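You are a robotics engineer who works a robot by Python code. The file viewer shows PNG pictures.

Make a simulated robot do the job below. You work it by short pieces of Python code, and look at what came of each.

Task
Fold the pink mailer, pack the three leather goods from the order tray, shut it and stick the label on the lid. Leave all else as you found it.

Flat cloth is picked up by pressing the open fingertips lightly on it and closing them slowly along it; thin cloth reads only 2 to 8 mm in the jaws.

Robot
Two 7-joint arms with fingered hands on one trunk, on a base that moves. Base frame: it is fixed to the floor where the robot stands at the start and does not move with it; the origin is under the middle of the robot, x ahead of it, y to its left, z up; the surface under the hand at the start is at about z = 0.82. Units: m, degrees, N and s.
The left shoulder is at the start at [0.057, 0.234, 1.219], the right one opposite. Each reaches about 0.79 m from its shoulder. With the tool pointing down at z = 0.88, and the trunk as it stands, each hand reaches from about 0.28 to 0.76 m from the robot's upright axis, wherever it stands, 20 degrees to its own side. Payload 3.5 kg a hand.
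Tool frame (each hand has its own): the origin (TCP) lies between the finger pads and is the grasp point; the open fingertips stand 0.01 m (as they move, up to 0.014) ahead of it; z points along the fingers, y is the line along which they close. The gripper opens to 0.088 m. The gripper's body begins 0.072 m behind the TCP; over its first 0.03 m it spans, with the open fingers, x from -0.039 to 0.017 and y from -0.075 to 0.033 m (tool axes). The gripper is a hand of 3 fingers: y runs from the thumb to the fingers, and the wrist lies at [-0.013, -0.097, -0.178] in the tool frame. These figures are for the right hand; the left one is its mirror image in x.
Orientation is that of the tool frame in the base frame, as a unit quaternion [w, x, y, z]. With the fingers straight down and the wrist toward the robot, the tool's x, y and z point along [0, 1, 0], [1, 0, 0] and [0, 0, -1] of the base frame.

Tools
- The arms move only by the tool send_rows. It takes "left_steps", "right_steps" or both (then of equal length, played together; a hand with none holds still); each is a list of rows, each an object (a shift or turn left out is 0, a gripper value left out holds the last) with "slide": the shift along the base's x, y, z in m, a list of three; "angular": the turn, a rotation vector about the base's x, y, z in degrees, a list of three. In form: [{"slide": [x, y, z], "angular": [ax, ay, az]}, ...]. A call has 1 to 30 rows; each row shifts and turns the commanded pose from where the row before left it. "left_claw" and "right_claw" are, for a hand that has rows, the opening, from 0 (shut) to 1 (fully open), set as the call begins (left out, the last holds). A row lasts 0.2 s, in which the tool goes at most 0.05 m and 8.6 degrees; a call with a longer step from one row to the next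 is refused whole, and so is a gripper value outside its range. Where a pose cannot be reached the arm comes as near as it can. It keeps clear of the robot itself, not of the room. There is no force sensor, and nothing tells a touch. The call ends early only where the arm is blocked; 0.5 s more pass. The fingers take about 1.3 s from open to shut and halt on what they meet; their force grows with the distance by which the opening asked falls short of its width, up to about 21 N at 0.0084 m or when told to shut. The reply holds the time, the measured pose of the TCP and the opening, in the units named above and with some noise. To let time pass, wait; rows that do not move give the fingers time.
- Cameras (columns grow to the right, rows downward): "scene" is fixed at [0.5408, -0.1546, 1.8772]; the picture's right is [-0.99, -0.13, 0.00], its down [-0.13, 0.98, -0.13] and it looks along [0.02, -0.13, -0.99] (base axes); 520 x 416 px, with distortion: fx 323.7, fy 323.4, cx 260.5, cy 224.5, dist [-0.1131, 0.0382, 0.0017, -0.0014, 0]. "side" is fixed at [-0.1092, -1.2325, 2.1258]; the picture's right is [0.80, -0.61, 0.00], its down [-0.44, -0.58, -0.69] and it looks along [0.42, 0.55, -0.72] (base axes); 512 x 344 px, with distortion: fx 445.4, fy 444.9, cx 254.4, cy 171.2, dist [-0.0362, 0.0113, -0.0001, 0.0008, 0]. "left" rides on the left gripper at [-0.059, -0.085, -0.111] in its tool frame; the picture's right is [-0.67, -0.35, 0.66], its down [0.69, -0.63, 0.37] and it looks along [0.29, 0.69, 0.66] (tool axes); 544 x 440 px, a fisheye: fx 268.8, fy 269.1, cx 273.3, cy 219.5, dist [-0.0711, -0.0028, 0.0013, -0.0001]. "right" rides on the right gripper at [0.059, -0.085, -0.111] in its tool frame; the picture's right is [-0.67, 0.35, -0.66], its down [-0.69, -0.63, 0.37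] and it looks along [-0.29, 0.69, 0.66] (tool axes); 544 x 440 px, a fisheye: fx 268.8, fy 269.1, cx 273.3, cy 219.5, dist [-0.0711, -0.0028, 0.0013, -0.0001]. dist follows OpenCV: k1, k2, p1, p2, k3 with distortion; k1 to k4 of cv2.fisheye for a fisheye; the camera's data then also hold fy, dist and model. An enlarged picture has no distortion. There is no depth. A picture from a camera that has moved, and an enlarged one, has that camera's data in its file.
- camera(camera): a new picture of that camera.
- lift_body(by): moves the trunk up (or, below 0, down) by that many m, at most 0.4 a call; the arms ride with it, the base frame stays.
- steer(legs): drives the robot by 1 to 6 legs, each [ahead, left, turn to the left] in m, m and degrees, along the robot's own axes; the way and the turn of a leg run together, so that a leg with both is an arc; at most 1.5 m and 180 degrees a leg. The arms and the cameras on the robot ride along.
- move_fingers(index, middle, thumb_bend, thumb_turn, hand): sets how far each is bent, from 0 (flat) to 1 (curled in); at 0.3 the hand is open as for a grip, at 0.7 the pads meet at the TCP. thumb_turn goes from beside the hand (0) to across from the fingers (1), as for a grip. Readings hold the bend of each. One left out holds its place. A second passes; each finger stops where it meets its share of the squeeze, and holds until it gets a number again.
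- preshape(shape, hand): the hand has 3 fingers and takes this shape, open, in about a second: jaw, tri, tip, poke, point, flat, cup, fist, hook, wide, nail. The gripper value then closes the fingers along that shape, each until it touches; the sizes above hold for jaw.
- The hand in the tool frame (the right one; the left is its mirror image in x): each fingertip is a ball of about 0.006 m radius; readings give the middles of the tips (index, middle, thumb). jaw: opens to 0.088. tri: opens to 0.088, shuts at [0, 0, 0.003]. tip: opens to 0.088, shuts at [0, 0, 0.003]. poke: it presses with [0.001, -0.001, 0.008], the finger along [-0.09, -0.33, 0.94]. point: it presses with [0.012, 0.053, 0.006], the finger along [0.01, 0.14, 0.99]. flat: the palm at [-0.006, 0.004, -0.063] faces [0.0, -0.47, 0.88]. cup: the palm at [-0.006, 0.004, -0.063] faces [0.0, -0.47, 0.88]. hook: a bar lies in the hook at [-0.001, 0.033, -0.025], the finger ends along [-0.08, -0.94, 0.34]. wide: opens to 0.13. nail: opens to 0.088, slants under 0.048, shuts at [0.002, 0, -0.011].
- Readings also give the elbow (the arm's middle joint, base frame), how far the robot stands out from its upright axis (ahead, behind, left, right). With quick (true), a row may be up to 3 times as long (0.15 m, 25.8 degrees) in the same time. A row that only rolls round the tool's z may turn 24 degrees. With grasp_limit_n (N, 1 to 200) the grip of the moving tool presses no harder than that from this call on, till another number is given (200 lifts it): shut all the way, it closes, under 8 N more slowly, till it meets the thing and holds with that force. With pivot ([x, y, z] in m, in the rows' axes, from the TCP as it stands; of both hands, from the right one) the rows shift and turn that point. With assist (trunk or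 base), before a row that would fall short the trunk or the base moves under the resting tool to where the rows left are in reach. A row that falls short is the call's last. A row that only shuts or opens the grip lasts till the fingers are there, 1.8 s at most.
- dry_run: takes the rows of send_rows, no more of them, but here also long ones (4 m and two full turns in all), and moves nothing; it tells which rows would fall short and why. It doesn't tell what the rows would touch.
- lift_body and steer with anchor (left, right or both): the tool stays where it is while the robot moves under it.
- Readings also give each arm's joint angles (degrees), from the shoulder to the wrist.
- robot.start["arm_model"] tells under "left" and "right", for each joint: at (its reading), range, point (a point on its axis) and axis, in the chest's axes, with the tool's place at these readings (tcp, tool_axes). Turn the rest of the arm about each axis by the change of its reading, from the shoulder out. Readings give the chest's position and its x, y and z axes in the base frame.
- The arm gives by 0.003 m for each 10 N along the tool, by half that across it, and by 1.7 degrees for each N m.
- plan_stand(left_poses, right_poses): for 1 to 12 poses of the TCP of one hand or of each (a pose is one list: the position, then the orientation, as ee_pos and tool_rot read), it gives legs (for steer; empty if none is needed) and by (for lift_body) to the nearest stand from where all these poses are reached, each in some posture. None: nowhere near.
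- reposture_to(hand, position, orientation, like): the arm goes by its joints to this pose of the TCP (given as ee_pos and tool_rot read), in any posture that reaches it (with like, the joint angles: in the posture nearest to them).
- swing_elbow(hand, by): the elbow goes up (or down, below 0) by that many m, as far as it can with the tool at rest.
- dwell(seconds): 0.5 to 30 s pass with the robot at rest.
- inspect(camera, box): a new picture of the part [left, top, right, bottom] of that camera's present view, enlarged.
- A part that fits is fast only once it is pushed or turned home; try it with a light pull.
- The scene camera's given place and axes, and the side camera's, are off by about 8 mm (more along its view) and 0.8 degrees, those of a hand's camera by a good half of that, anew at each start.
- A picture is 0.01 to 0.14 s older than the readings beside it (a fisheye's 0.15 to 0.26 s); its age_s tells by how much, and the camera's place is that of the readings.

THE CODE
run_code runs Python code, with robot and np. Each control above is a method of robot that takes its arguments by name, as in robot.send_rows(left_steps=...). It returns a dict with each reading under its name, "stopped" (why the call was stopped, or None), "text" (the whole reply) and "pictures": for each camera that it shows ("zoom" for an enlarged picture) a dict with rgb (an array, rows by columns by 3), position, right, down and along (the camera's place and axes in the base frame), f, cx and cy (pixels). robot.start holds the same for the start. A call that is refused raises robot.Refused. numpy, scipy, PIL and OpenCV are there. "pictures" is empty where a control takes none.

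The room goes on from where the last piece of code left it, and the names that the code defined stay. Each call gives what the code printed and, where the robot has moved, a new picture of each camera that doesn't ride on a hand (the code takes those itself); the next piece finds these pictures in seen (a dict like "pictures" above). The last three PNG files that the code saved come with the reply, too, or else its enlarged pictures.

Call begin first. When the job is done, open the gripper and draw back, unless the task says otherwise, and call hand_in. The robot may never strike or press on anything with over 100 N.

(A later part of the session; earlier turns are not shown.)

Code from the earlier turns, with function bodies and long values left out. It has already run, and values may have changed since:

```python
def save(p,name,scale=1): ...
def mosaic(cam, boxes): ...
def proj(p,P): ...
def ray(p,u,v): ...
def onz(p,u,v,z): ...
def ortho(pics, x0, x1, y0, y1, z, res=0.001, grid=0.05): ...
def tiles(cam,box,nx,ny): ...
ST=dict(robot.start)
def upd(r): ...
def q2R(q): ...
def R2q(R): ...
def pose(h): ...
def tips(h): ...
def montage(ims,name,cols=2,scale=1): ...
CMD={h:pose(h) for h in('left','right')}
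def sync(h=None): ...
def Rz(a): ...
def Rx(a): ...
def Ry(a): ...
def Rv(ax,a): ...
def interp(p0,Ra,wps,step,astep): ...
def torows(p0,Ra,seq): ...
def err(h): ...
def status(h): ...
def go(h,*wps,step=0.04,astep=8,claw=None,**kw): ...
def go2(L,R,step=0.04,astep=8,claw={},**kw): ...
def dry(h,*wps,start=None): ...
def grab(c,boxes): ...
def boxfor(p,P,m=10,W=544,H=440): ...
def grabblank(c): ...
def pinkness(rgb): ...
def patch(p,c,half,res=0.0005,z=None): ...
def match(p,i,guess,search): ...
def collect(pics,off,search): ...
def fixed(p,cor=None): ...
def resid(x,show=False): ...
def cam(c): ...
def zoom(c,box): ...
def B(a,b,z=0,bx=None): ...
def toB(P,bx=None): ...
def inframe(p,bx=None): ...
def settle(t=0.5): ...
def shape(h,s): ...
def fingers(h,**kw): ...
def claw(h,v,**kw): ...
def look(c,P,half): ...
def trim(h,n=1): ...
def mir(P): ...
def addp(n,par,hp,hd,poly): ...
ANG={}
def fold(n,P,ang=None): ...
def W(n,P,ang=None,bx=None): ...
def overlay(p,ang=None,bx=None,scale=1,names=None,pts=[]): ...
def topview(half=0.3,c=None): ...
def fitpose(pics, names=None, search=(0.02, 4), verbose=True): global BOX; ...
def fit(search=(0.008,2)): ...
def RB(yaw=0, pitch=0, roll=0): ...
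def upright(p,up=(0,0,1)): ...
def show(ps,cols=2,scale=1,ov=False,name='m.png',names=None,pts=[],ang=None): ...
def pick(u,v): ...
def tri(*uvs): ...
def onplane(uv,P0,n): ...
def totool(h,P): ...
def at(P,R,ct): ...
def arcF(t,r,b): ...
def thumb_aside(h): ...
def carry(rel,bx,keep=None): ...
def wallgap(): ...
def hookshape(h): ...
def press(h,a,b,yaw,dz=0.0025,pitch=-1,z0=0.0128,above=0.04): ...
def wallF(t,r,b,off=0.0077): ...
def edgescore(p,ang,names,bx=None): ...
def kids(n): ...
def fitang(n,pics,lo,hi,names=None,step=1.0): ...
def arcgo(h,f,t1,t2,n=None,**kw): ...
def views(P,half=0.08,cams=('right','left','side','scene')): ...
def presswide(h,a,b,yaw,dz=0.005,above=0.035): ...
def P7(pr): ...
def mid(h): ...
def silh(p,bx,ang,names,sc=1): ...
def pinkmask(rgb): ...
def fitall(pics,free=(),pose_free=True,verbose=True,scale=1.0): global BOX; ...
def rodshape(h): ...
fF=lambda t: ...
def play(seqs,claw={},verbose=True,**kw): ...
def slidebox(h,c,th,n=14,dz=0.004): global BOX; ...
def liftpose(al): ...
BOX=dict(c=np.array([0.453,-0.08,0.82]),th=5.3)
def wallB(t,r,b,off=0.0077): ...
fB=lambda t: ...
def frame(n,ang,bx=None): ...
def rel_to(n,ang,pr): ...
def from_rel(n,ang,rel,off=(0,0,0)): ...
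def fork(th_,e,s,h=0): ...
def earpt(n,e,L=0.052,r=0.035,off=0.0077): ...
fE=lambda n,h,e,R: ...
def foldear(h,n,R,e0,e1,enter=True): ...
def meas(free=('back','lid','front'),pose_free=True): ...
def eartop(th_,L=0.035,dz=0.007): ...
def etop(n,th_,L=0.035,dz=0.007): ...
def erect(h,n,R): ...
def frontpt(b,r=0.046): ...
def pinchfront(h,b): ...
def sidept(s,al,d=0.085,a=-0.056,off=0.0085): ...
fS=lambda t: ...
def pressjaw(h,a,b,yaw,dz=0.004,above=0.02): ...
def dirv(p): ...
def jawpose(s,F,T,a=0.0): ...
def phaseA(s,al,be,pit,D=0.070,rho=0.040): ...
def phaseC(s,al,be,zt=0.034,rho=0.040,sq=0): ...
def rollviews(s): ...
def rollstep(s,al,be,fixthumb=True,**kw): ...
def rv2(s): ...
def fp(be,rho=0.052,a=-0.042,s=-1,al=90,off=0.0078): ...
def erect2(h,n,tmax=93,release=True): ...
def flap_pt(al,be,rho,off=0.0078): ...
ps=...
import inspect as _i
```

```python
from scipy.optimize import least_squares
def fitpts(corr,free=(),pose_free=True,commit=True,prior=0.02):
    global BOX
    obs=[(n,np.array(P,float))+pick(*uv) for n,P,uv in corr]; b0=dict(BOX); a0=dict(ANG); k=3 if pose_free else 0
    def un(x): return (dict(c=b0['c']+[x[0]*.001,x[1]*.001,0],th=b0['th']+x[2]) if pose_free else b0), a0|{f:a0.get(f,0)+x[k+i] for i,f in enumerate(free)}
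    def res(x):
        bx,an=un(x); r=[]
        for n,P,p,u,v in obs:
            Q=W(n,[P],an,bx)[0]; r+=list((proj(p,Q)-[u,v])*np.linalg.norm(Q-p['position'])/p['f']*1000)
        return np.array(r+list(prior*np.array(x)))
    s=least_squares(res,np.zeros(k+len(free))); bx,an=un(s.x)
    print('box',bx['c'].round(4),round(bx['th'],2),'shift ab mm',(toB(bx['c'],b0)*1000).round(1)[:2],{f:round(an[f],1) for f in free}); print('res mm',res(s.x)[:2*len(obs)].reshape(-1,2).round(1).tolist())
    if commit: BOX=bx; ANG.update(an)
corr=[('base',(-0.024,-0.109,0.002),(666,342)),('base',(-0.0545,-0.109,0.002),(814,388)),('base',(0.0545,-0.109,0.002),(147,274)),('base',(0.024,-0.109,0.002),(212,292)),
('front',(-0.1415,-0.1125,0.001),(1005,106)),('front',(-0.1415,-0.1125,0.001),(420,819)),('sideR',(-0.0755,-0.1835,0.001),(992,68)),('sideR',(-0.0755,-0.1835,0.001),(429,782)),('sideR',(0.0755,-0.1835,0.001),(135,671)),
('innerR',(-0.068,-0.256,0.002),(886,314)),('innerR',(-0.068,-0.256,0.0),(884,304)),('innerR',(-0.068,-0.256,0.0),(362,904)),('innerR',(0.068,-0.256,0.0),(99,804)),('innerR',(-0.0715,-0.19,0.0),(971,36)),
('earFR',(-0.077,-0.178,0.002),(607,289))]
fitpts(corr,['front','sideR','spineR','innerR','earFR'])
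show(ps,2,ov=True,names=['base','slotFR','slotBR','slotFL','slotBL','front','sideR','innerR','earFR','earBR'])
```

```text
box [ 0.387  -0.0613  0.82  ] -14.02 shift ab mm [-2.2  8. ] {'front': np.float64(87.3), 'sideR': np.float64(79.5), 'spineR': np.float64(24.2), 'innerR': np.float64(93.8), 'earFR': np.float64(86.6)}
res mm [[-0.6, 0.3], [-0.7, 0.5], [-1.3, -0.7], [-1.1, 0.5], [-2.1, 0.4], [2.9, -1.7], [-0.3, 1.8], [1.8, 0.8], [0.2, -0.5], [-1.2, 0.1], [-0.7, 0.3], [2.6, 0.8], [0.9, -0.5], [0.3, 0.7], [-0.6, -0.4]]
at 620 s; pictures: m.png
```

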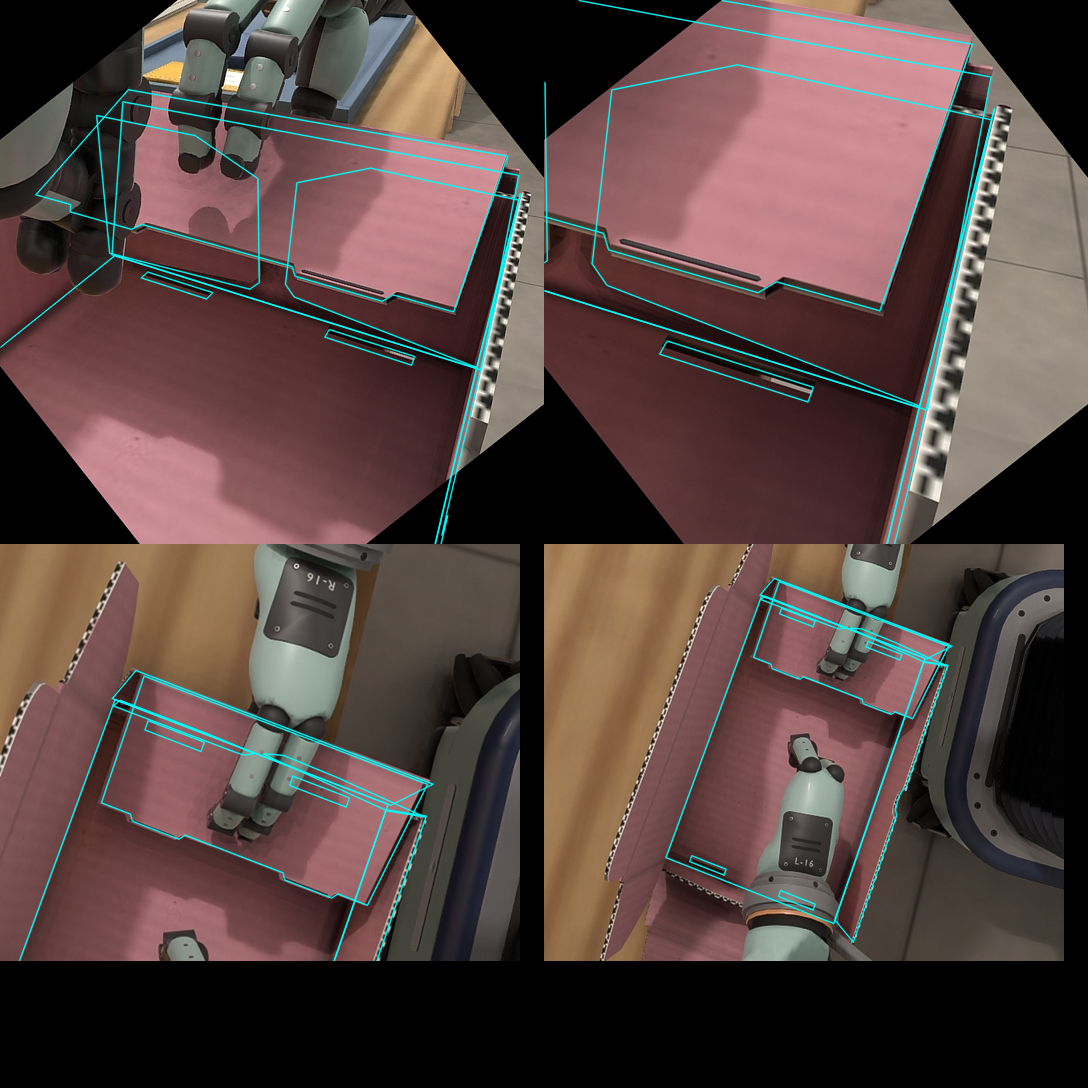

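```python
R=RB(-88,22)
go('left',(B(0,0.015,0.05),R),(B(0,0.015,0.018),R),verbose=False); trim('left'); print(toB(tips('left')).round(4))
go('left',(B(0,0.015,0.0075),R),step=0.004); print(toB(tips('left')).round(4)); status('left')
# thumb inward, fingers clear of the flap
for al in (82,86,89.5):
    rollstep(-1,al,100)
settle(0.5)
print(toB(tips('right')).round(4))
def rv3(s=-1):
    h='right' if s<0 else 'left'; o='left' if s<0 else 'right'
    return [upright(look(o,B(-0.0,s*0.10,0.03),0.085)),upright(look(o,B(-0.05,s*0.10,0.035),0.05)),look('scene',B(0.0,s*0.105,0.06),0.1),upright(look(h,B(-0.074,s*0.115,0.04),0.05))]
ps=rv3(); ANG.update(sideR=89.5)
show(ps,2,name='a.png'); show(ps,2,ov=True,names=['base','slotFR','slotBR','front','sideR','innerR','earFR','earBR'])
```

```text
[[-0.0034  0.0188  0.0171]
 [ 0.0109  0.0167  0.0172]
 [ 0.0044  0.0063  0.0266]]
left pos [ 0.3903 -0.0463  0.8318] err mm [-0.4  0.4  4.3] deg [0.2 0.  0.3] w 0.0 bend [0.74, 0.74, 0.76, 1.0] q [42.4, 23.8, -19.4, 60.5, 120.2, -95.2, -54.8]
[[-0.0052  0.0216  0.0101]
 [ 0.0097  0.0184  0.0097]
 [ 0.0033  0.0081  0.0192]]
left pos [ 0.3903 -0.0463  0.8318] err mm [-0.4  0.4  4.3] deg [0.2 0.  0.3] w 0.0 bend [0.74, 0.74, 0.76, 1.0] q [42.4, 23.8, -19.4, 60.5, 120.2, -95.2, -54.8]
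100 asked w 0.0532 w 0.0536 err [ 1.1  3.2 -3. ] [[-0.0775, 0.0761], [-0.1237, 0.0312]]
100 asked w 0.0532 w 0.0536 err [ 0.   1.5 -0.7] [[-0.0758, 0.0759], [-0.1258, 0.0351]]
100 asked w 0.0532 w 0.0536 err [ 0.8  1.7 -1. ] [[-0.071, 0.0732], [-0.1233, 0.0346]]
[[-0.0054 -0.0711  0.0731]
 [ 0.0096 -0.0705  0.075 ]
 [ 0.0012 -0.1242  0.0344]]
at 627 s; pictures: scene, side, a.png, m.png
```

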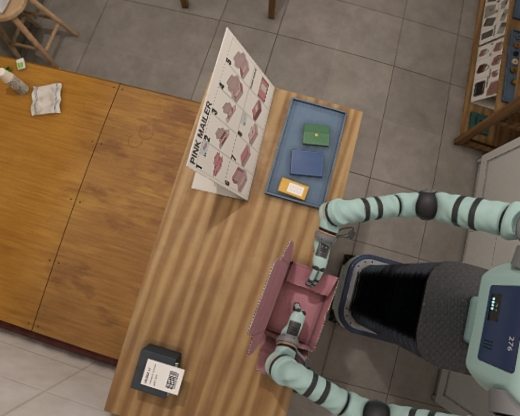

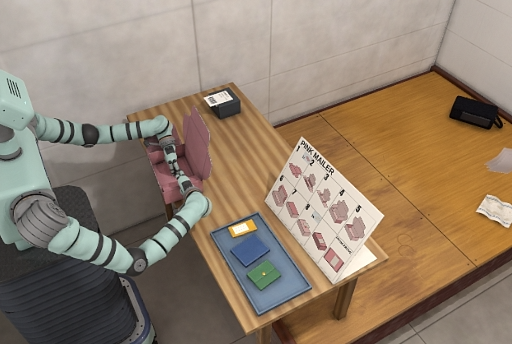

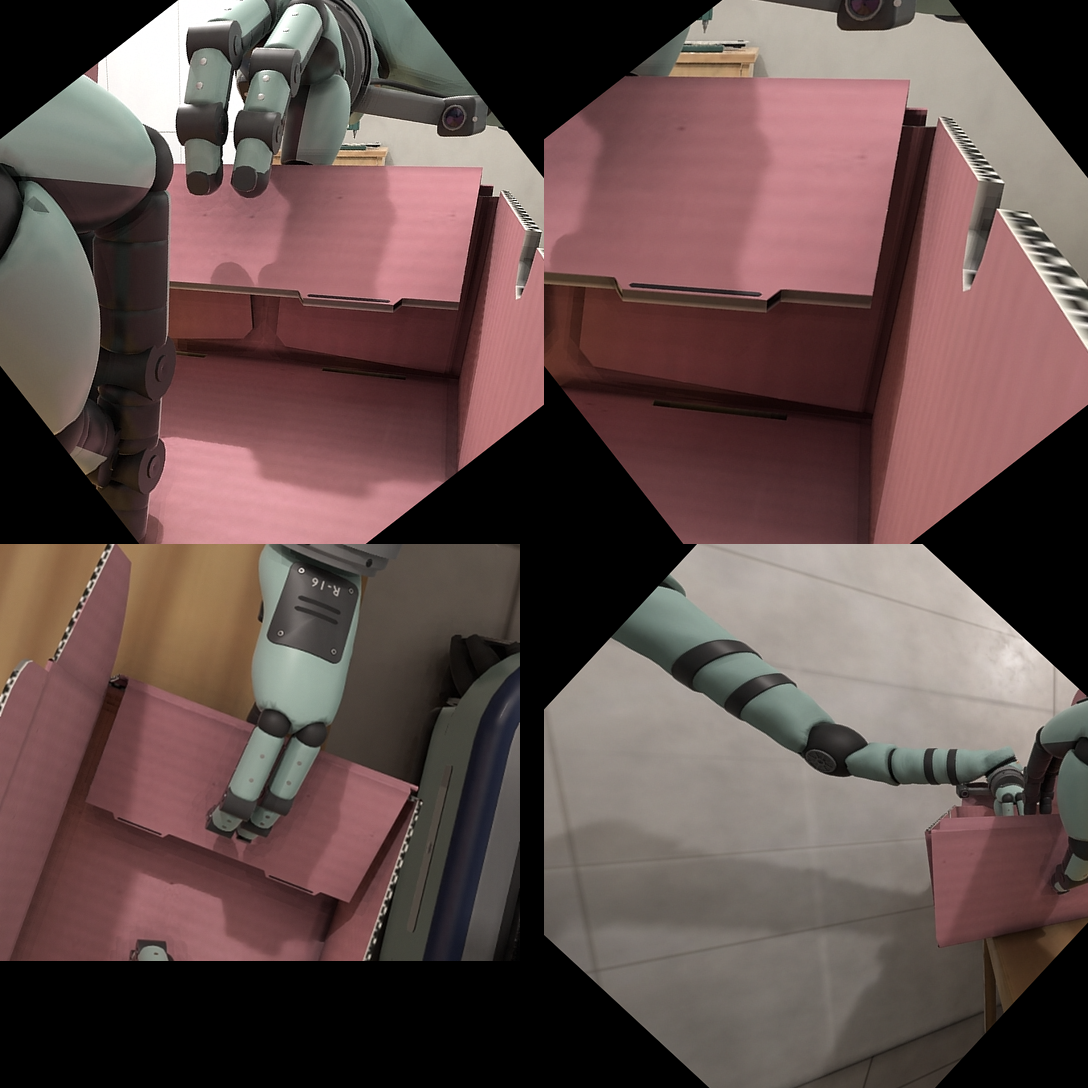

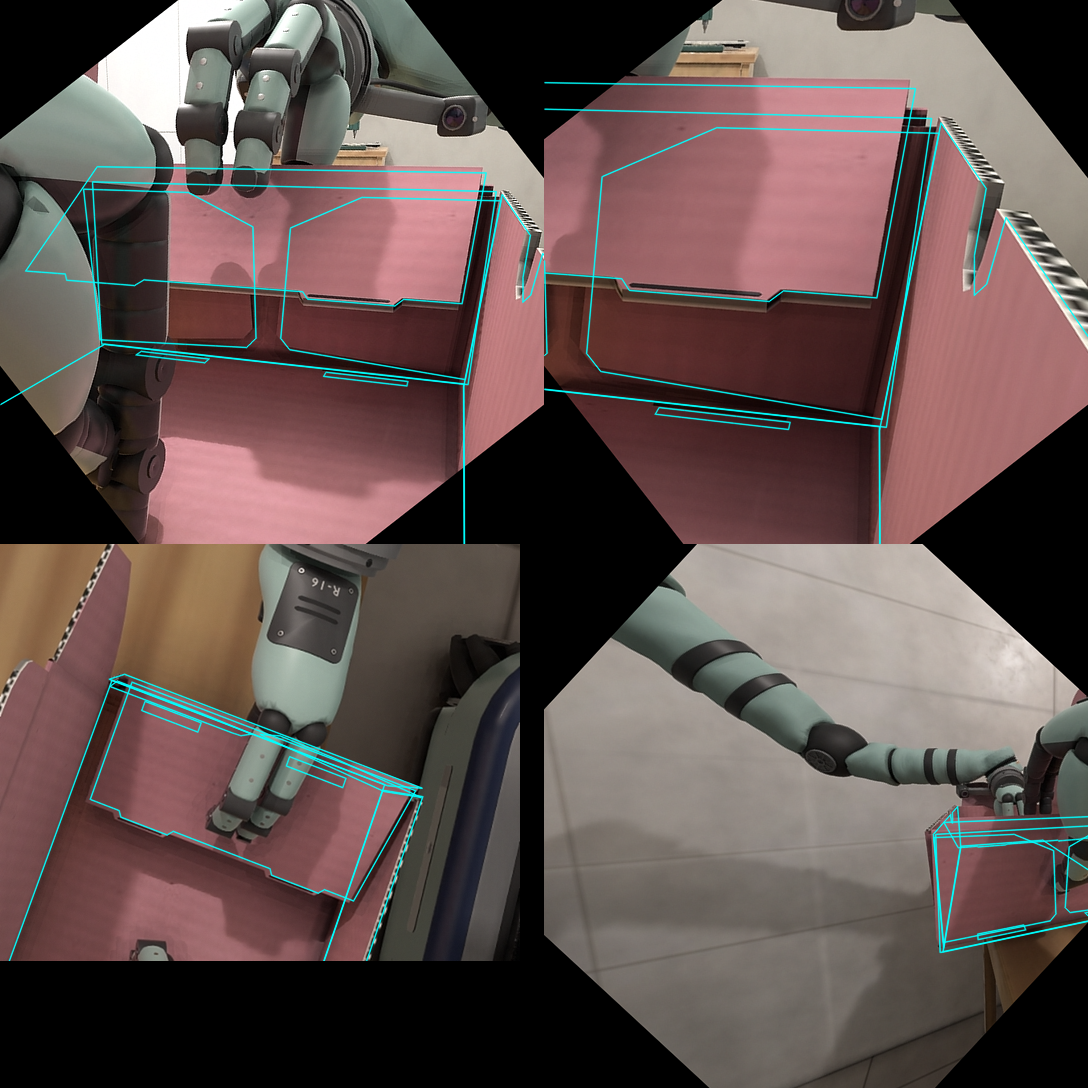

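```python
def corners(s=-1,half=0.025):
    return [look('scene',B(0.074,s*0.112,0.068),half),look('scene',B(-0.074,s*0.112,0.068),half)]
ps=corners()+[look('side',B(-0.074,-0.112,0.05),0.06),upright(look('left',B(-0.074,-0.112,0.062),0.02))]
show(ps,2)
```

```text
at 627 s; pictures: m.png
```

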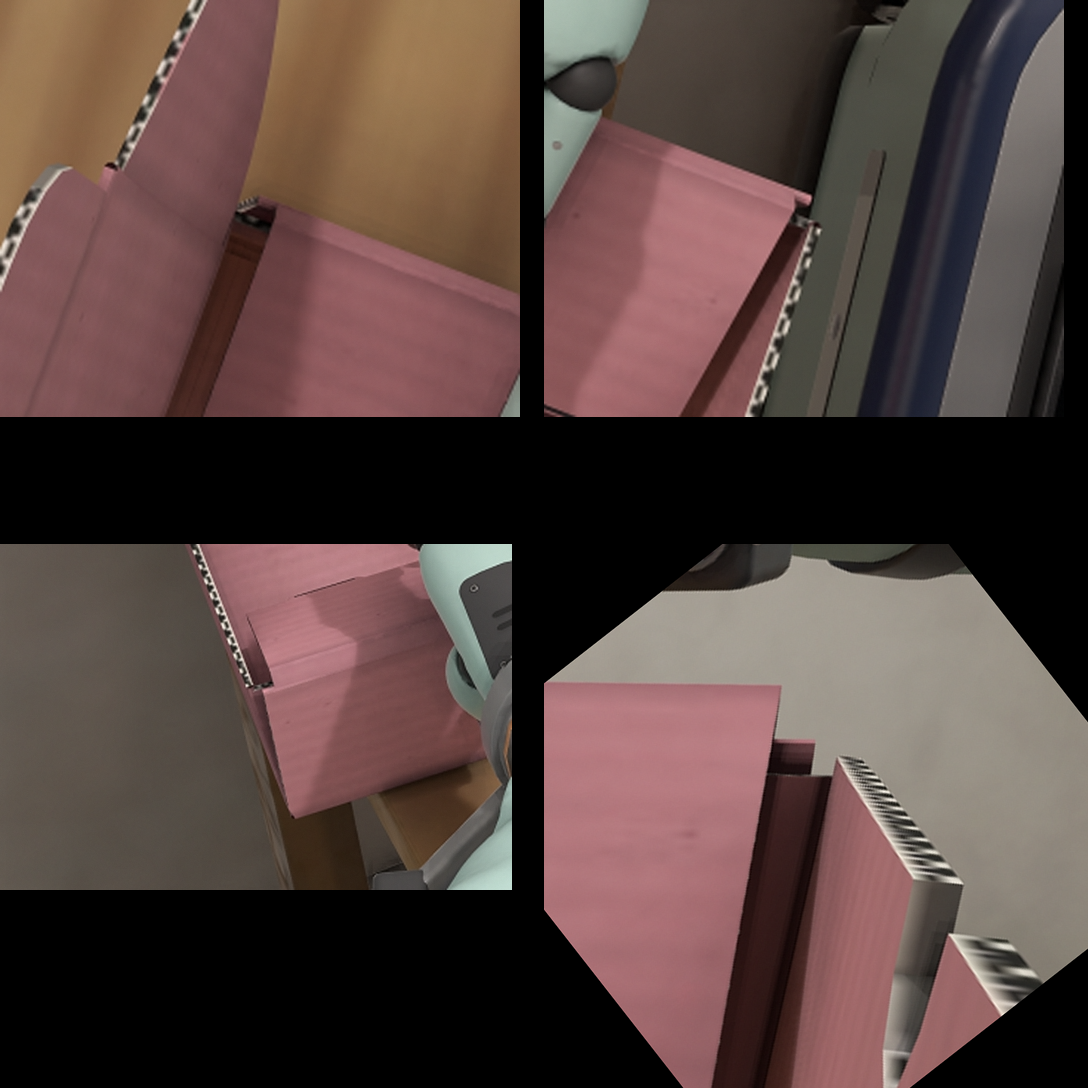

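```python
for be in (115,128,138,146):
    rollstep(-1,90,be)
settle(0.5)
ps=corners(half=0.05)+[upright(look('left',B(-0.0,-0.10,0.03),0.085)),upright(look('left',B(-0.074,-0.112,0.055),0.03))]
show(ps,2); status('right'); status('left')
```

```text
115 asked w 0.0462 w 0.0474 err [-0.4  1.2 -0.7] [[-0.0722, 0.0629], [-0.1247, 0.034]]
128 asked w 0.0397 w 0.0264 err [1.1 3.6 0.1] [[-0.0821, 0.0535], [-0.1174, 0.0384]]
138 asked w 0.0346 w 0.0367 err [ 1.   3.1 -1.4] [[-0.077, 0.0482], [-0.1228, 0.035]]
146 asked w 0.0303 w 0.0301 err [-1.4  0.2 -2. ] [[-0.0793, 0.041], [-0.1233, 0.0333]]
right pos [ 0.361  -0.1596  0.8609] err mm [-1.4  0.3 -1.9] deg [-0.3  0.   0.1] w 0.0299 bend [0.56, 0.56, 0.57, 1.0] q [46.3, 22.9, -34.5, 78.2, 98.9, -76.5, -29.1]
left pos [ 0.3907 -0.0478  0.8324] err mm [ 0.  -1.1  4.9] deg [0.2 0.  0.3] w 0.0 bend [0.74, 0.74, 0.76, 1.0] q [42.5, 23.8, -19.4, 60.5, 120.2, -95.2, -54.8]
at 634 s; pictures: scene, side, m.png
```

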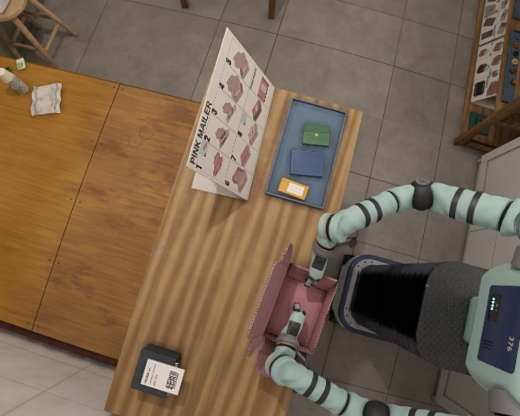

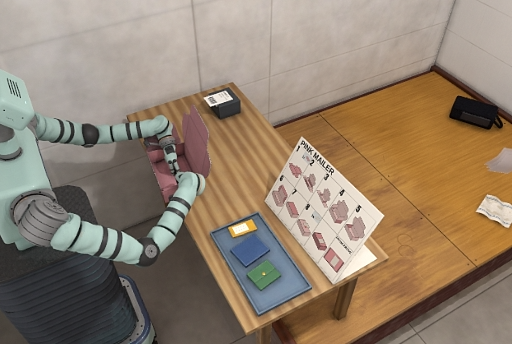

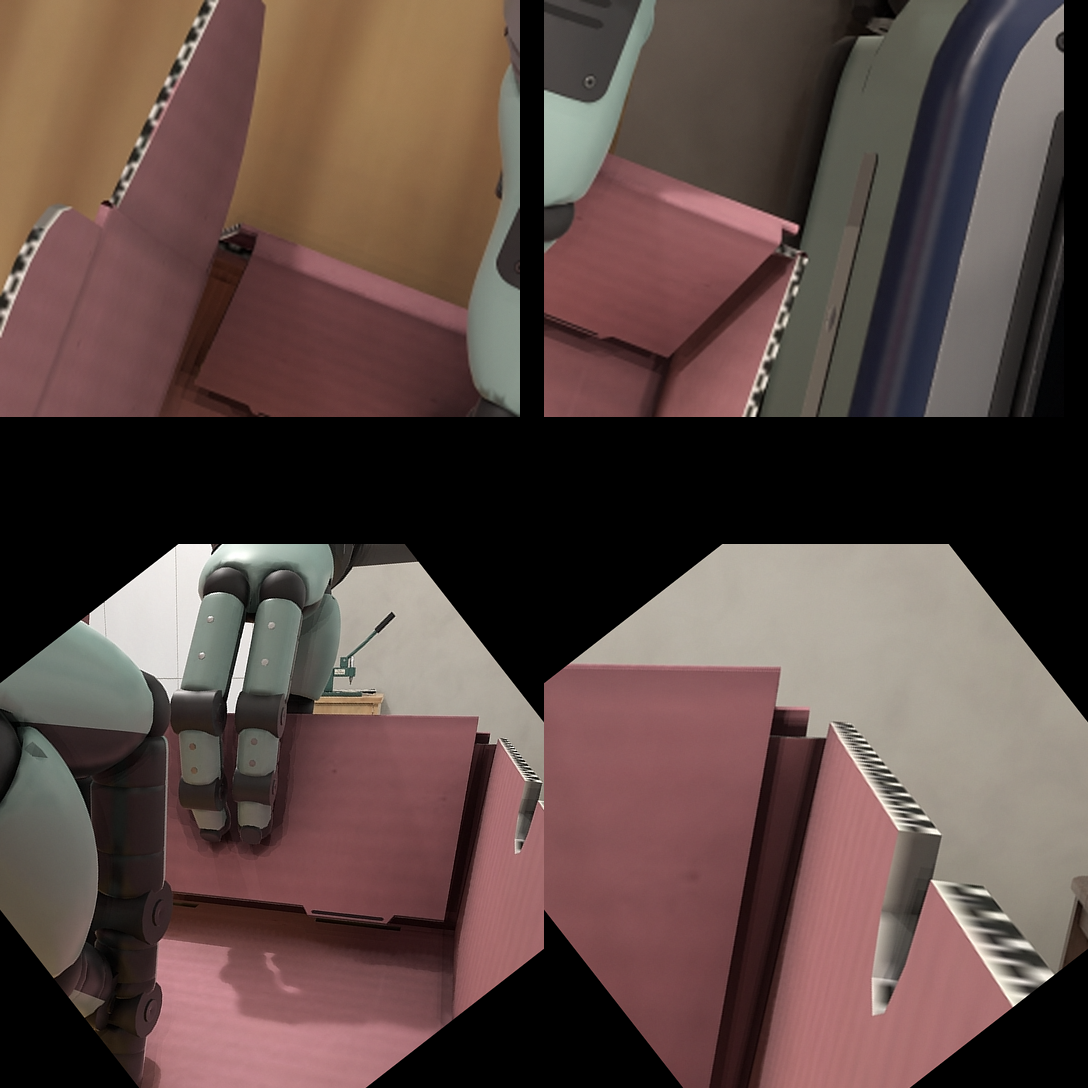

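```python
for be in (156,166):
    rollstep(-1,90,be); settle(0.5); print(ST['right_gripper_width'],toB(tips('right')).round(4).tolist())
ps=corners(half=0.05)+[upright(look('left',B(-0.0,-0.10,0.03),0.085)),upright(look('left',B(-0.04,-0.105,0.01),0.035))]
show(ps,2); status('right'); status('left')
```

```text
156 asked w 0.0246 w 0.0242 err [-0.7  1.2 -0.6] [[-0.0862, 0.0378], [-0.1245, 0.0353]]
0.0222 [[-0.0059, -0.0879, 0.037], [0.0083, -0.0883, 0.0376], [-0.0011, -0.1246, 0.0353]]
166 asked w 0.0187 w 0.0185 err [-0.3  2.  -1. ] [[-0.0917, 0.0322], [-0.1247, 0.0343]]
0.0177 [[-0.0059, -0.0936, 0.033], [0.0076, -0.0926, 0.0318], [-0.0011, -0.1247, 0.0339]]
right pos [ 0.3599 -0.1666  0.8565] err mm [-0.3  2.  -1.4] deg [-0.3 -0.1  0.1] w 0.0177 bend [0.61, 0.61, 0.62, 1.0] q [53.1, 23.6, -42.2, 77.6, 94.2, -83.9, -16.0]
left pos [ 0.3908 -0.048   0.8323] err mm [ 0.1 -1.3  4.8] deg [ 0.1 -0.1  0.3] w 0.0 bend [0.73, 0.74, 0.74, 1.0] q [42.5, 23.8, -19.4, 60.5, 120.2, -95.1, -54.8]
at 639 s; pictures: scene, side, m.png
```

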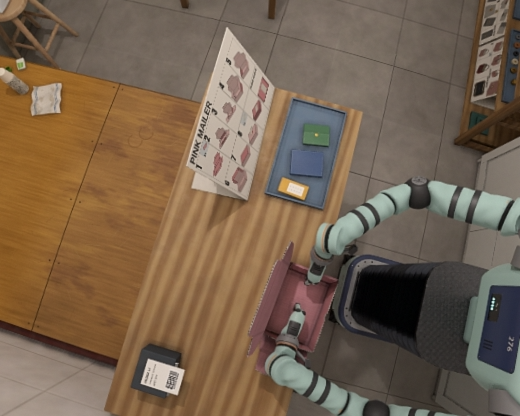

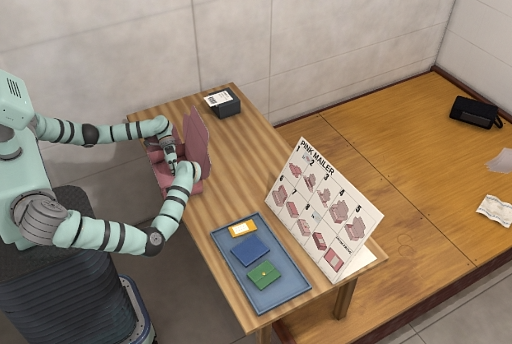

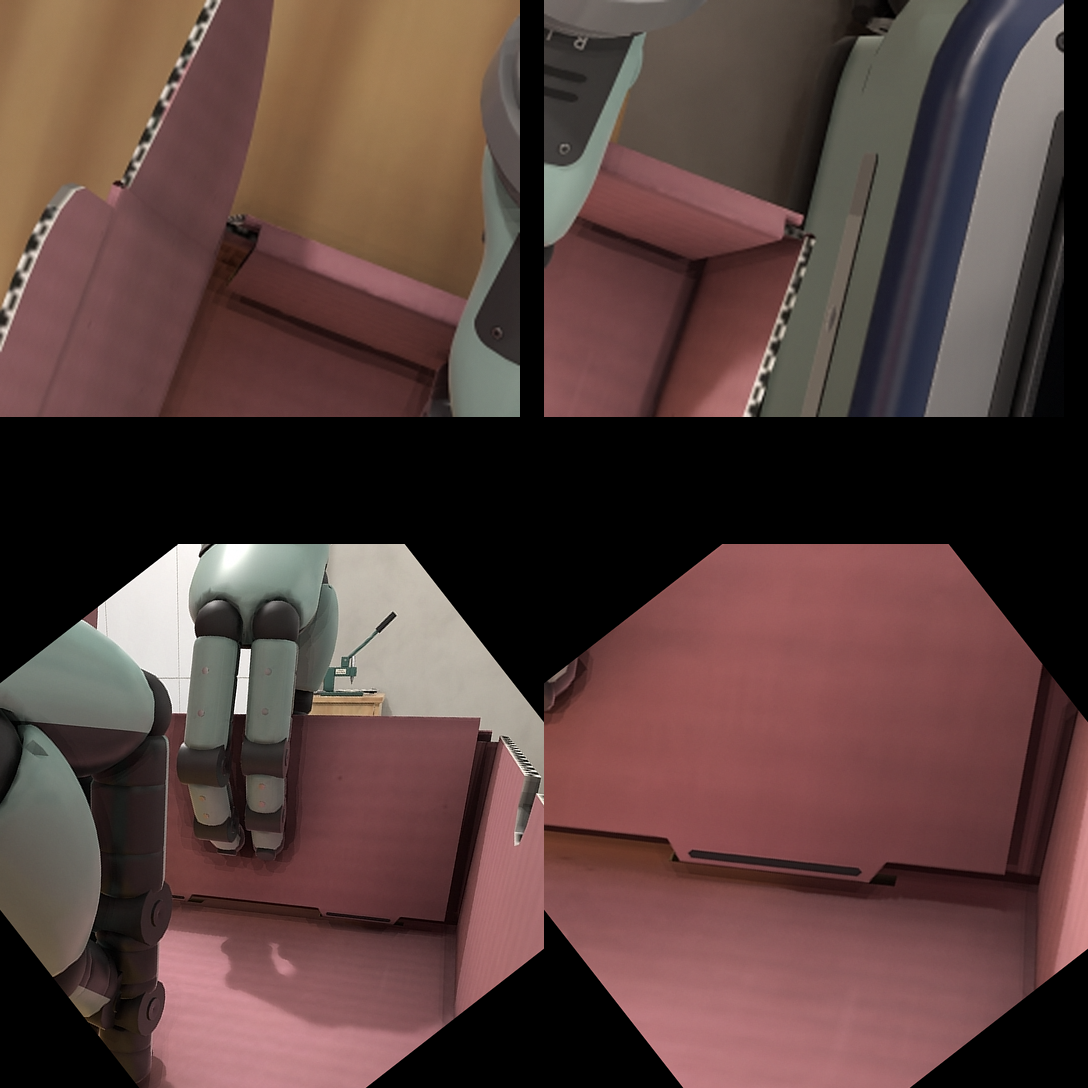

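```python
for be in (174,181):
    rollstep(-1,90,be); settle(0.5); print(ST['right_gripper_width'],toB(tips('right')).round(4).tolist())
claw('right',0.0); settle(0.5); print(ST['right_gripper_width'],toB(tips('right')).round(4).tolist())
ps=corners(half=0.05)+[upright(look('left',B(-0.0,-0.10,0.03),0.085)),upright(look('left',B(-0.04,-0.105,0.01),0.035))]
show(ps,2); status('right'); status('left')
```

```text
174 asked w 0.0139 w 0.0125 err [-1.4  3.5 -0.8] [[-0.0981, 0.0313], [-0.1204, 0.035]]
0.0131 [[-0.0073, -0.0991, 0.0289], [0.007, -0.0987, 0.0307], [-0.0014, -0.1247, 0.036]]
181 asked w 0.0097 w 0.0116 err [-0.7  2.9 -0.6] [[-0.1038, 0.0291], [-0.1221, 0.0365]]
0.012 [[-0.0062, -0.1043, 0.029], [0.0082, -0.1033, 0.0294], [-0.0003, -0.1231, 0.0369]]
right pos [ 0.3588 -0.1713  0.8548] err mm [-0.4  1.6 -0.6] deg [-0.3  0.3  0.3] w 0.0094 bend [0.7, 0.67, 0.66, 1.0] q [60.5, 21.3, -49.5, 73.3, 93.6, -93.2, -5.5]
0.0088 [[-0.0061, -0.1064, 0.0303], [0.0091, -0.1056, 0.0289], [-0.0014, -0.1206, 0.0365]]
right pos [ 0.3587 -0.1713  0.8548] err mm [-0.5  1.6 -0.6] deg [-0.2  0.3  0.3] w 0.0088 bend [0.7, 0.67, 0.66, 1.0] q [60.5, 21.3, -49.4, 73.3, 93.6, -93.2, -5.5]
left pos [ 0.3902 -0.0474  0.8308] err mm [-0.5 -0.7  3.3] deg [0.2 0.  0.3] w 0.0 bend [0.72, 0.75, 0.73, 1.0] q [42.5, 23.9, -19.4, 60.6, 120.2, -95.2, -54.7]
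at 647 s; pictures: scene, side, m.png
```

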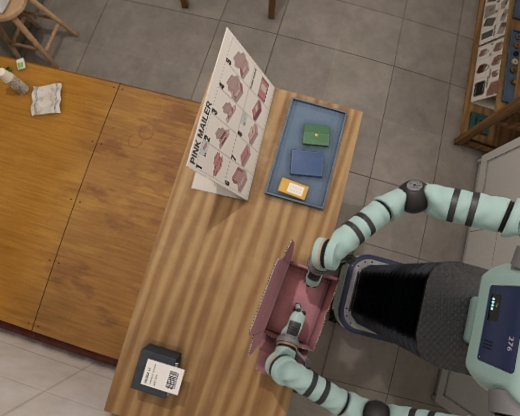

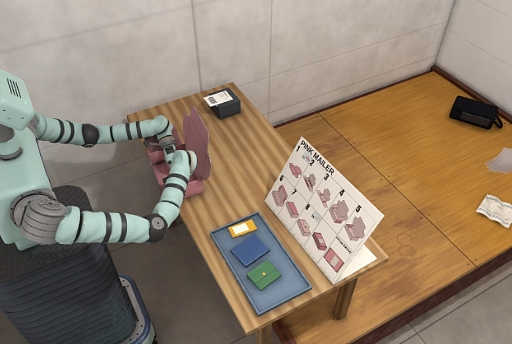

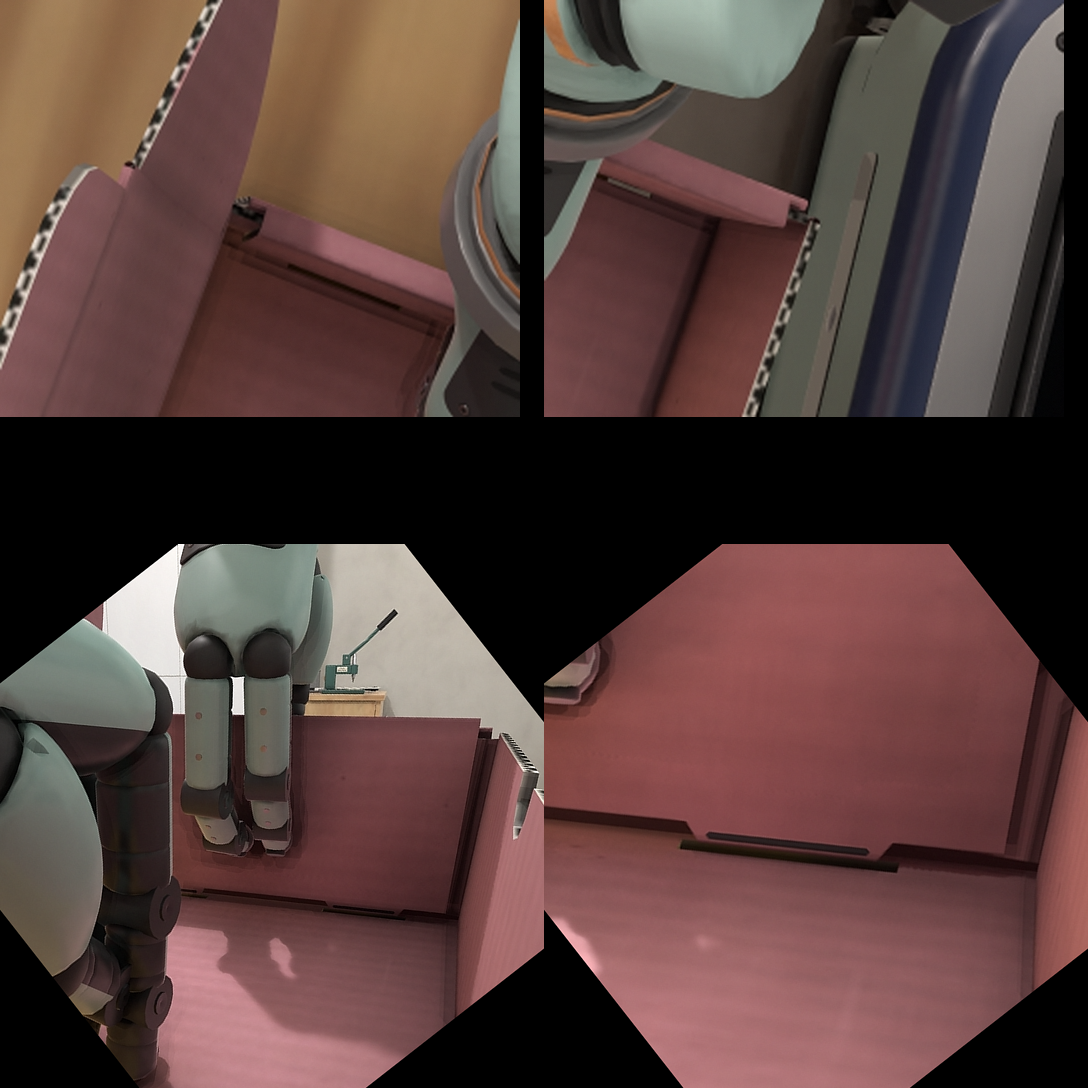

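```python
claw('right',0.18); settle(0.5); print(ST['right_gripper_width'],toB(tips('right')).round(4).tolist())
a=upright(look('left',B(-0.04,-0.105,0.01),0.035))
claw('right',0.45); settle(1.0); print(ST['right_gripper_width'],toB(tips('right')).round(4).tolist())
ps=corners(half=0.05)+[a,upright(look('left',B(-0.04,-0.105,0.01),0.035))]
show(ps,2); status('right'); status('left')
```

```text
right pos [ 0.3591 -0.1713  0.8552] err mm [-0.1  1.6 -0.2] deg [-0.4  0.3  0.2] w 0.0167 bend [0.62, 0.62, 0.62, 1.0] q [60.6, 21.2, -49.5, 73.2, 93.6, -93.3, -5.4]
0.0182 [[-0.0037, -0.1001, 0.028], [0.0084, -0.1017, 0.0274], [-0.0006, -0.129, 0.0374]]
right pos [ 0.3581 -0.1712  0.8553] err mm [-1.1  1.7 -0.1] deg [-0.4  0.3  0.2] w 0.0415 bend [0.51, 0.5, 0.51, 1.0] q [60.6, 21.3, -49.5, 73.1, 93.6, -93.2, -5.5]
0.0397 [[-0.0057, -0.0906, 0.0253], [0.0079, -0.0887, 0.0243], [-0.0012, -0.1397, 0.0406]]
right pos [ 0.3583 -0.171   0.855 ] err mm [-0.9  1.9 -0.4] deg [-0.4  0.3  0.2] w 0.0397 bend [0.53, 0.52, 0.51, 1.0] q [60.6, 21.3, -49.5, 73.3, 93.6, -93.3, -5.4]
left pos [ 0.39   -0.0467  0.8306] err mm [-0.7  0.   3.1] deg [0.2 0.  0.3] w 0.0 bend [0.74, 0.76, 0.77, 1.0] q [42.5, 23.8, -19.4, 60.5, 120.2, -95.2, -54.7]
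at 652 s; pictures: scene, side, m.png
```

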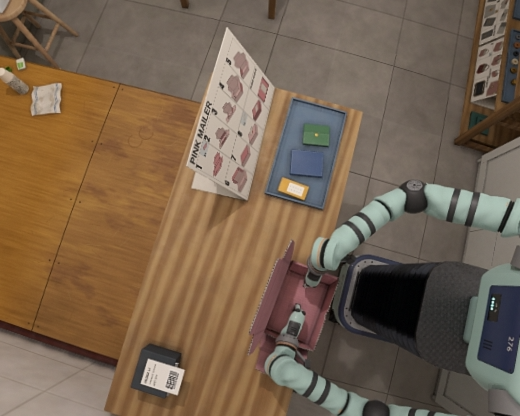

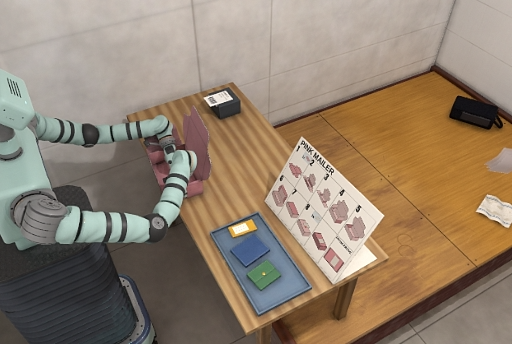

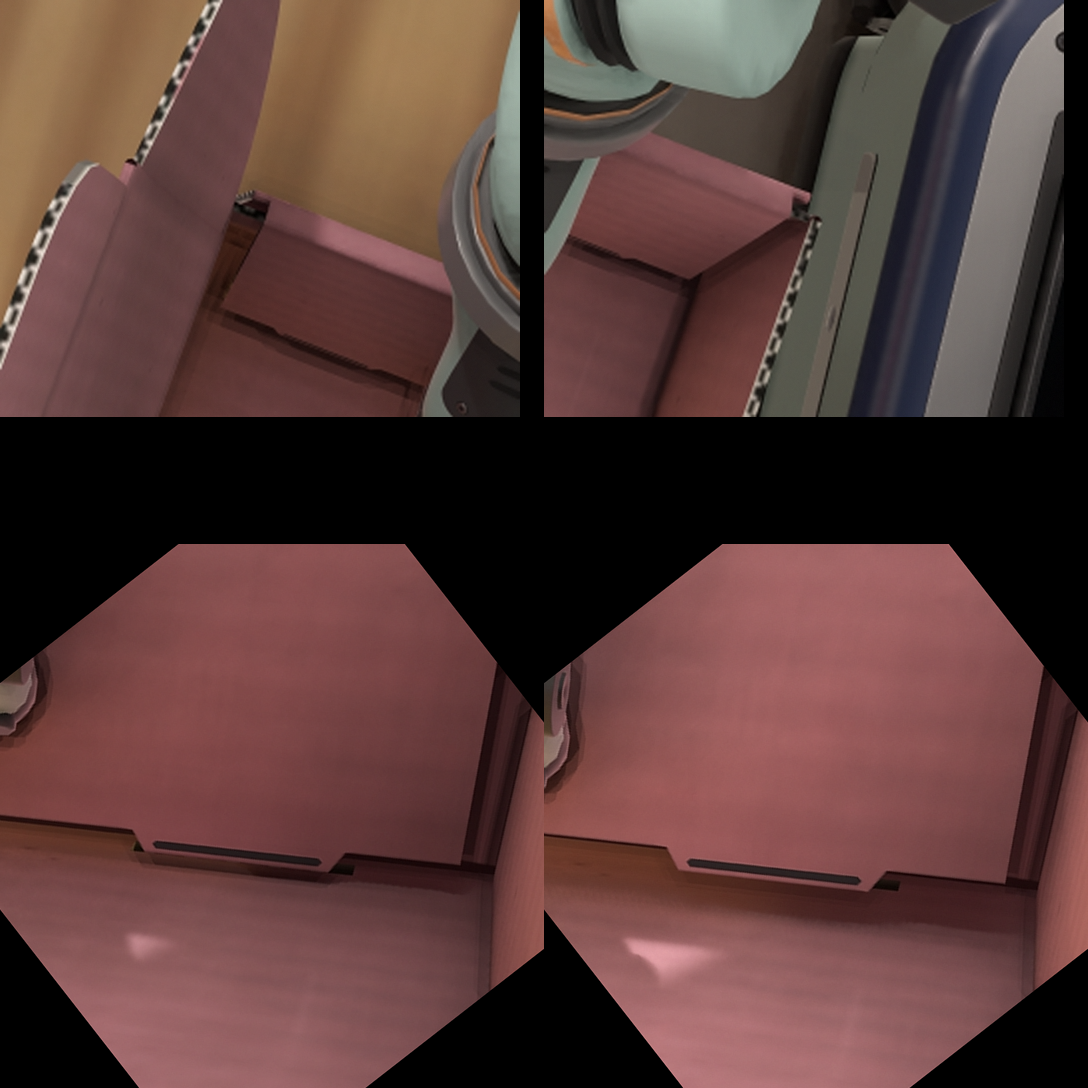

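```python
go('right',(B(0,-0.104,0.04),RB(90,0)),claw=0.7,step=0.01,verbose=False); settle(0.5)
go('right',(B(0,-0.104,0.11),RB(90,10)),step=0.02)
ps=corners(half=0.05)+[upright(look('left',B(-0.0,-0.10,0.03),0.085)),upright(look('left',B(-0.055,-0.105,0.035),0.045))]
show(ps,2)
```

```text
right pos [ 0.3616 -0.1595  0.9301] err mm [-0.2  2.7  0.1] deg [-0.4 -0.   0.2] w 0.06 bend [0.42, 0.42, 0.43, 0.99] q [52.9, 27.6, -35.9, 85.3, 102.9, -82.0, -16.2]
at 656 s; pictures: scene, side, m.png
```

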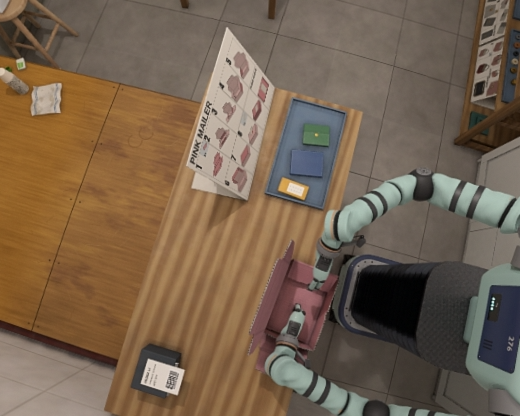

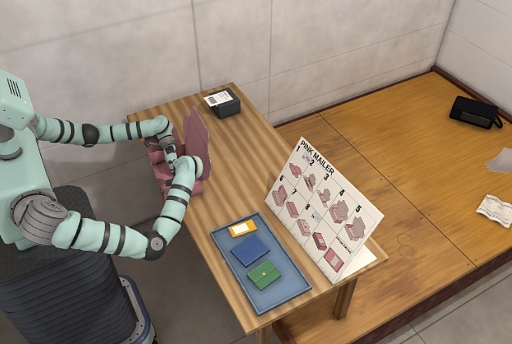

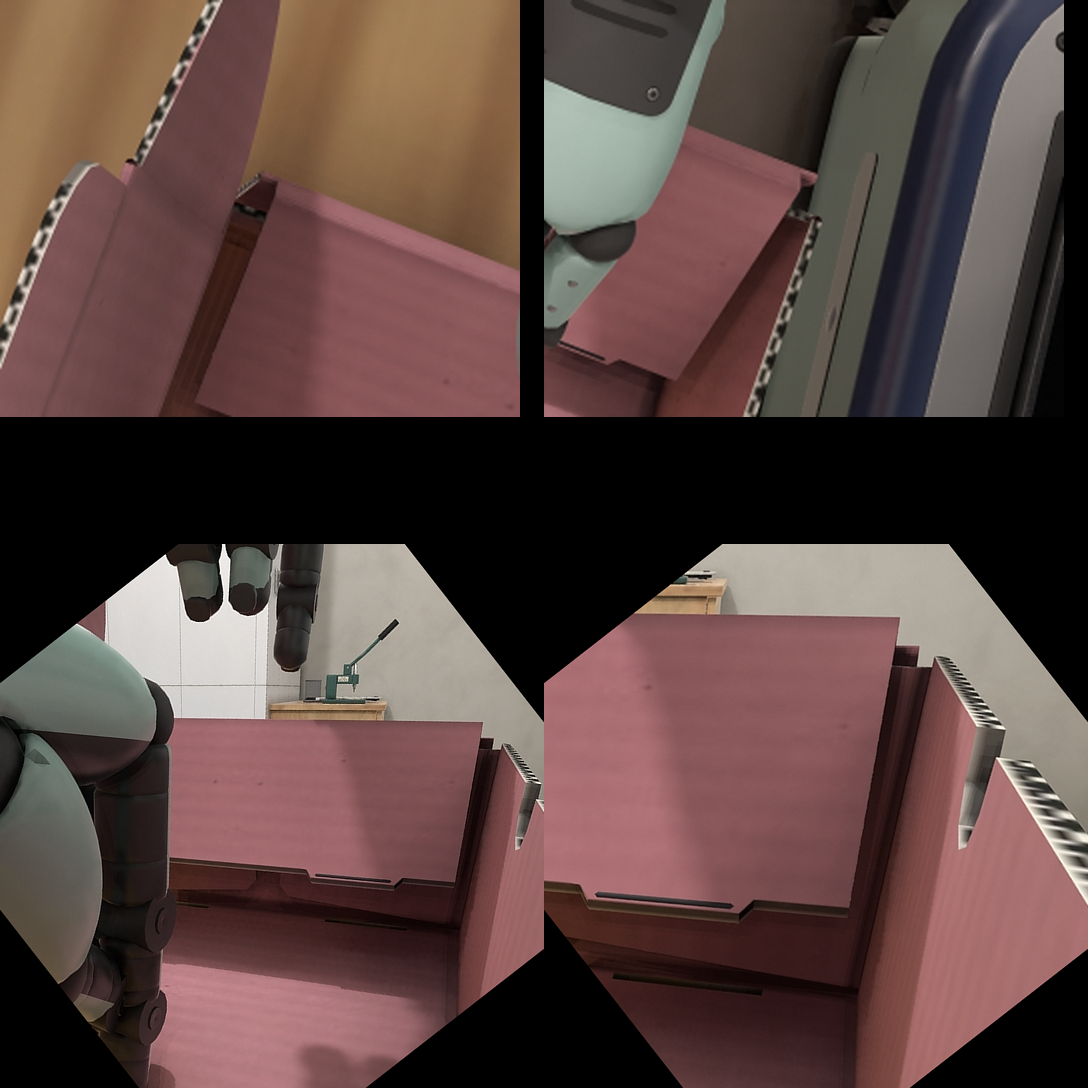

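```python
corr=[('base',(-0.024,-0.109,0.002),(613,976)),('base',(-0.0545,-0.109,0.002),(762,992)),('front',(-0.1415,-0.1125,0.001),(939,657)),('front',(-0.1415,-0.1125,0.001),(817,219)),
('sideR',(-0.0755,-0.1835,0.001),(816,179)),('sideR',(0.0755,-0.1835,0.001),(261,176)),('sideR',(-0.0755,-0.1835,0.001),(918,648)),
('innerR',(-0.068,-0.256,0.0),(850,906)),('innerR',(-0.068,-0.256,0.0),(677,379)),('innerR',(0.068,-0.256,0.0),(196,403)),('innerR',(-0.0715,-0.19,0.0),(899,618)),('innerR',(-0.0715,-0.19,0.0),(799,187)),('innerR',(0.0715,-0.19,0.0),(273,194))]
fitpts(corr,['front','sideR','spineR','innerR'])
def rollstep(s,al,be,a=0.0,zt=0.034,rho=0.040,fixthumb=True):
    h='right' if s<0 else 'left'
    T=np.array([0.1155,0.001])+zt*dirv(al)+0.0075*dirv(al-90); pr,c_=jawpose(s,flap_pt(al,be,rho,0.0075),T,a)
    go(h,pr,claw=c_,step=0.006,astep=4,verbose=False)
    if fixthumb:
        settle(0.5); d=T[0]+0.0004-s*toB(tips(h))[2,1]
        if abs(d)>0.001: go(h,(CMD[h][0]+Rz(BOX['th'])@[0,s*np.clip(d,-.004,.004),0],None),verbose=False)
    print(be,'asked w',round(c_*0.088,4),'w',ST[h+'_gripper_width'],'err',err(h)[0].round(1),np.round(toB(tips(h))[[0,2],1:],4).tolist())
T=np.array([0.1155,0.001])+0.034*dirv(82)+0.0075*dirv(-8); pr,c_=jawpose(-1,flap_pt(85,118,0.04,0.0075),T,0.022)
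go('right',(pr[0]+[0,0,0.06],pr[1]),claw=c_+0.1,verbose=False); go('right',pr,step=0.015,verbose=False)
for al,be in ((86,122),(90,124),(90,146),(90,160),(90,174)): rollstep(-1,al,be,a=0.022)
ps=corners(half=0.05)+[upright(look('left',B(-0.0,-0.10,0.03),0.085)),upright(look('left',B(-0.04,-0.105,0.01),0.035))]
show(ps,2)
```

```text
box [ 0.3883 -0.06    0.82  ] -14.07 shift ab mm [0.9 1.5] {'front': np.float64(86.0), 'sideR': np.float64(83.9), 'spineR': np.float64(49.9), 'innerR': np.float64(85.6)}
res mm [[-1.3, -0.7], [-1.0, -0.6], [-0.4, -1.6], [0.4, 0.7], [1.0, -0.7], [0.8, -0.4], [-0.5, -1.0], [-1.0, -0.3], [0.3, 0.0], [0.5, -0.0], [-0.3, -0.9], [1.0, 1.0], [0.5, 1.4]]
122 asked w 0.0426 w 0.0427 err [-1.3  3.7  0.6] [[-0.0787, 0.0621], [-0.1277, 0.0345]]
124 asked w 0.0417 w 0.0425 err [-0.1  1.8 -0.3] [[-0.0722, 0.0572], [-0.1225, 0.0342]]
146 asked w 0.0303 w 0.031 err [-1.7  2.6 -0.1] [[-0.0832, 0.0444], [-0.1247, 0.0368]]
160 asked w 0.0223 w 0.0208 err [ 0.1  3.1 -1.1] [[-0.0897, 0.0343], [-0.1231, 0.0357]]
174 asked w 0.0139 w 0.0139 err [-0.4  1.3 -0.1] [[-0.0985, 0.0305], [-0.126, 0.0366]]
at 669 s; pictures: scene, side, m.png
```

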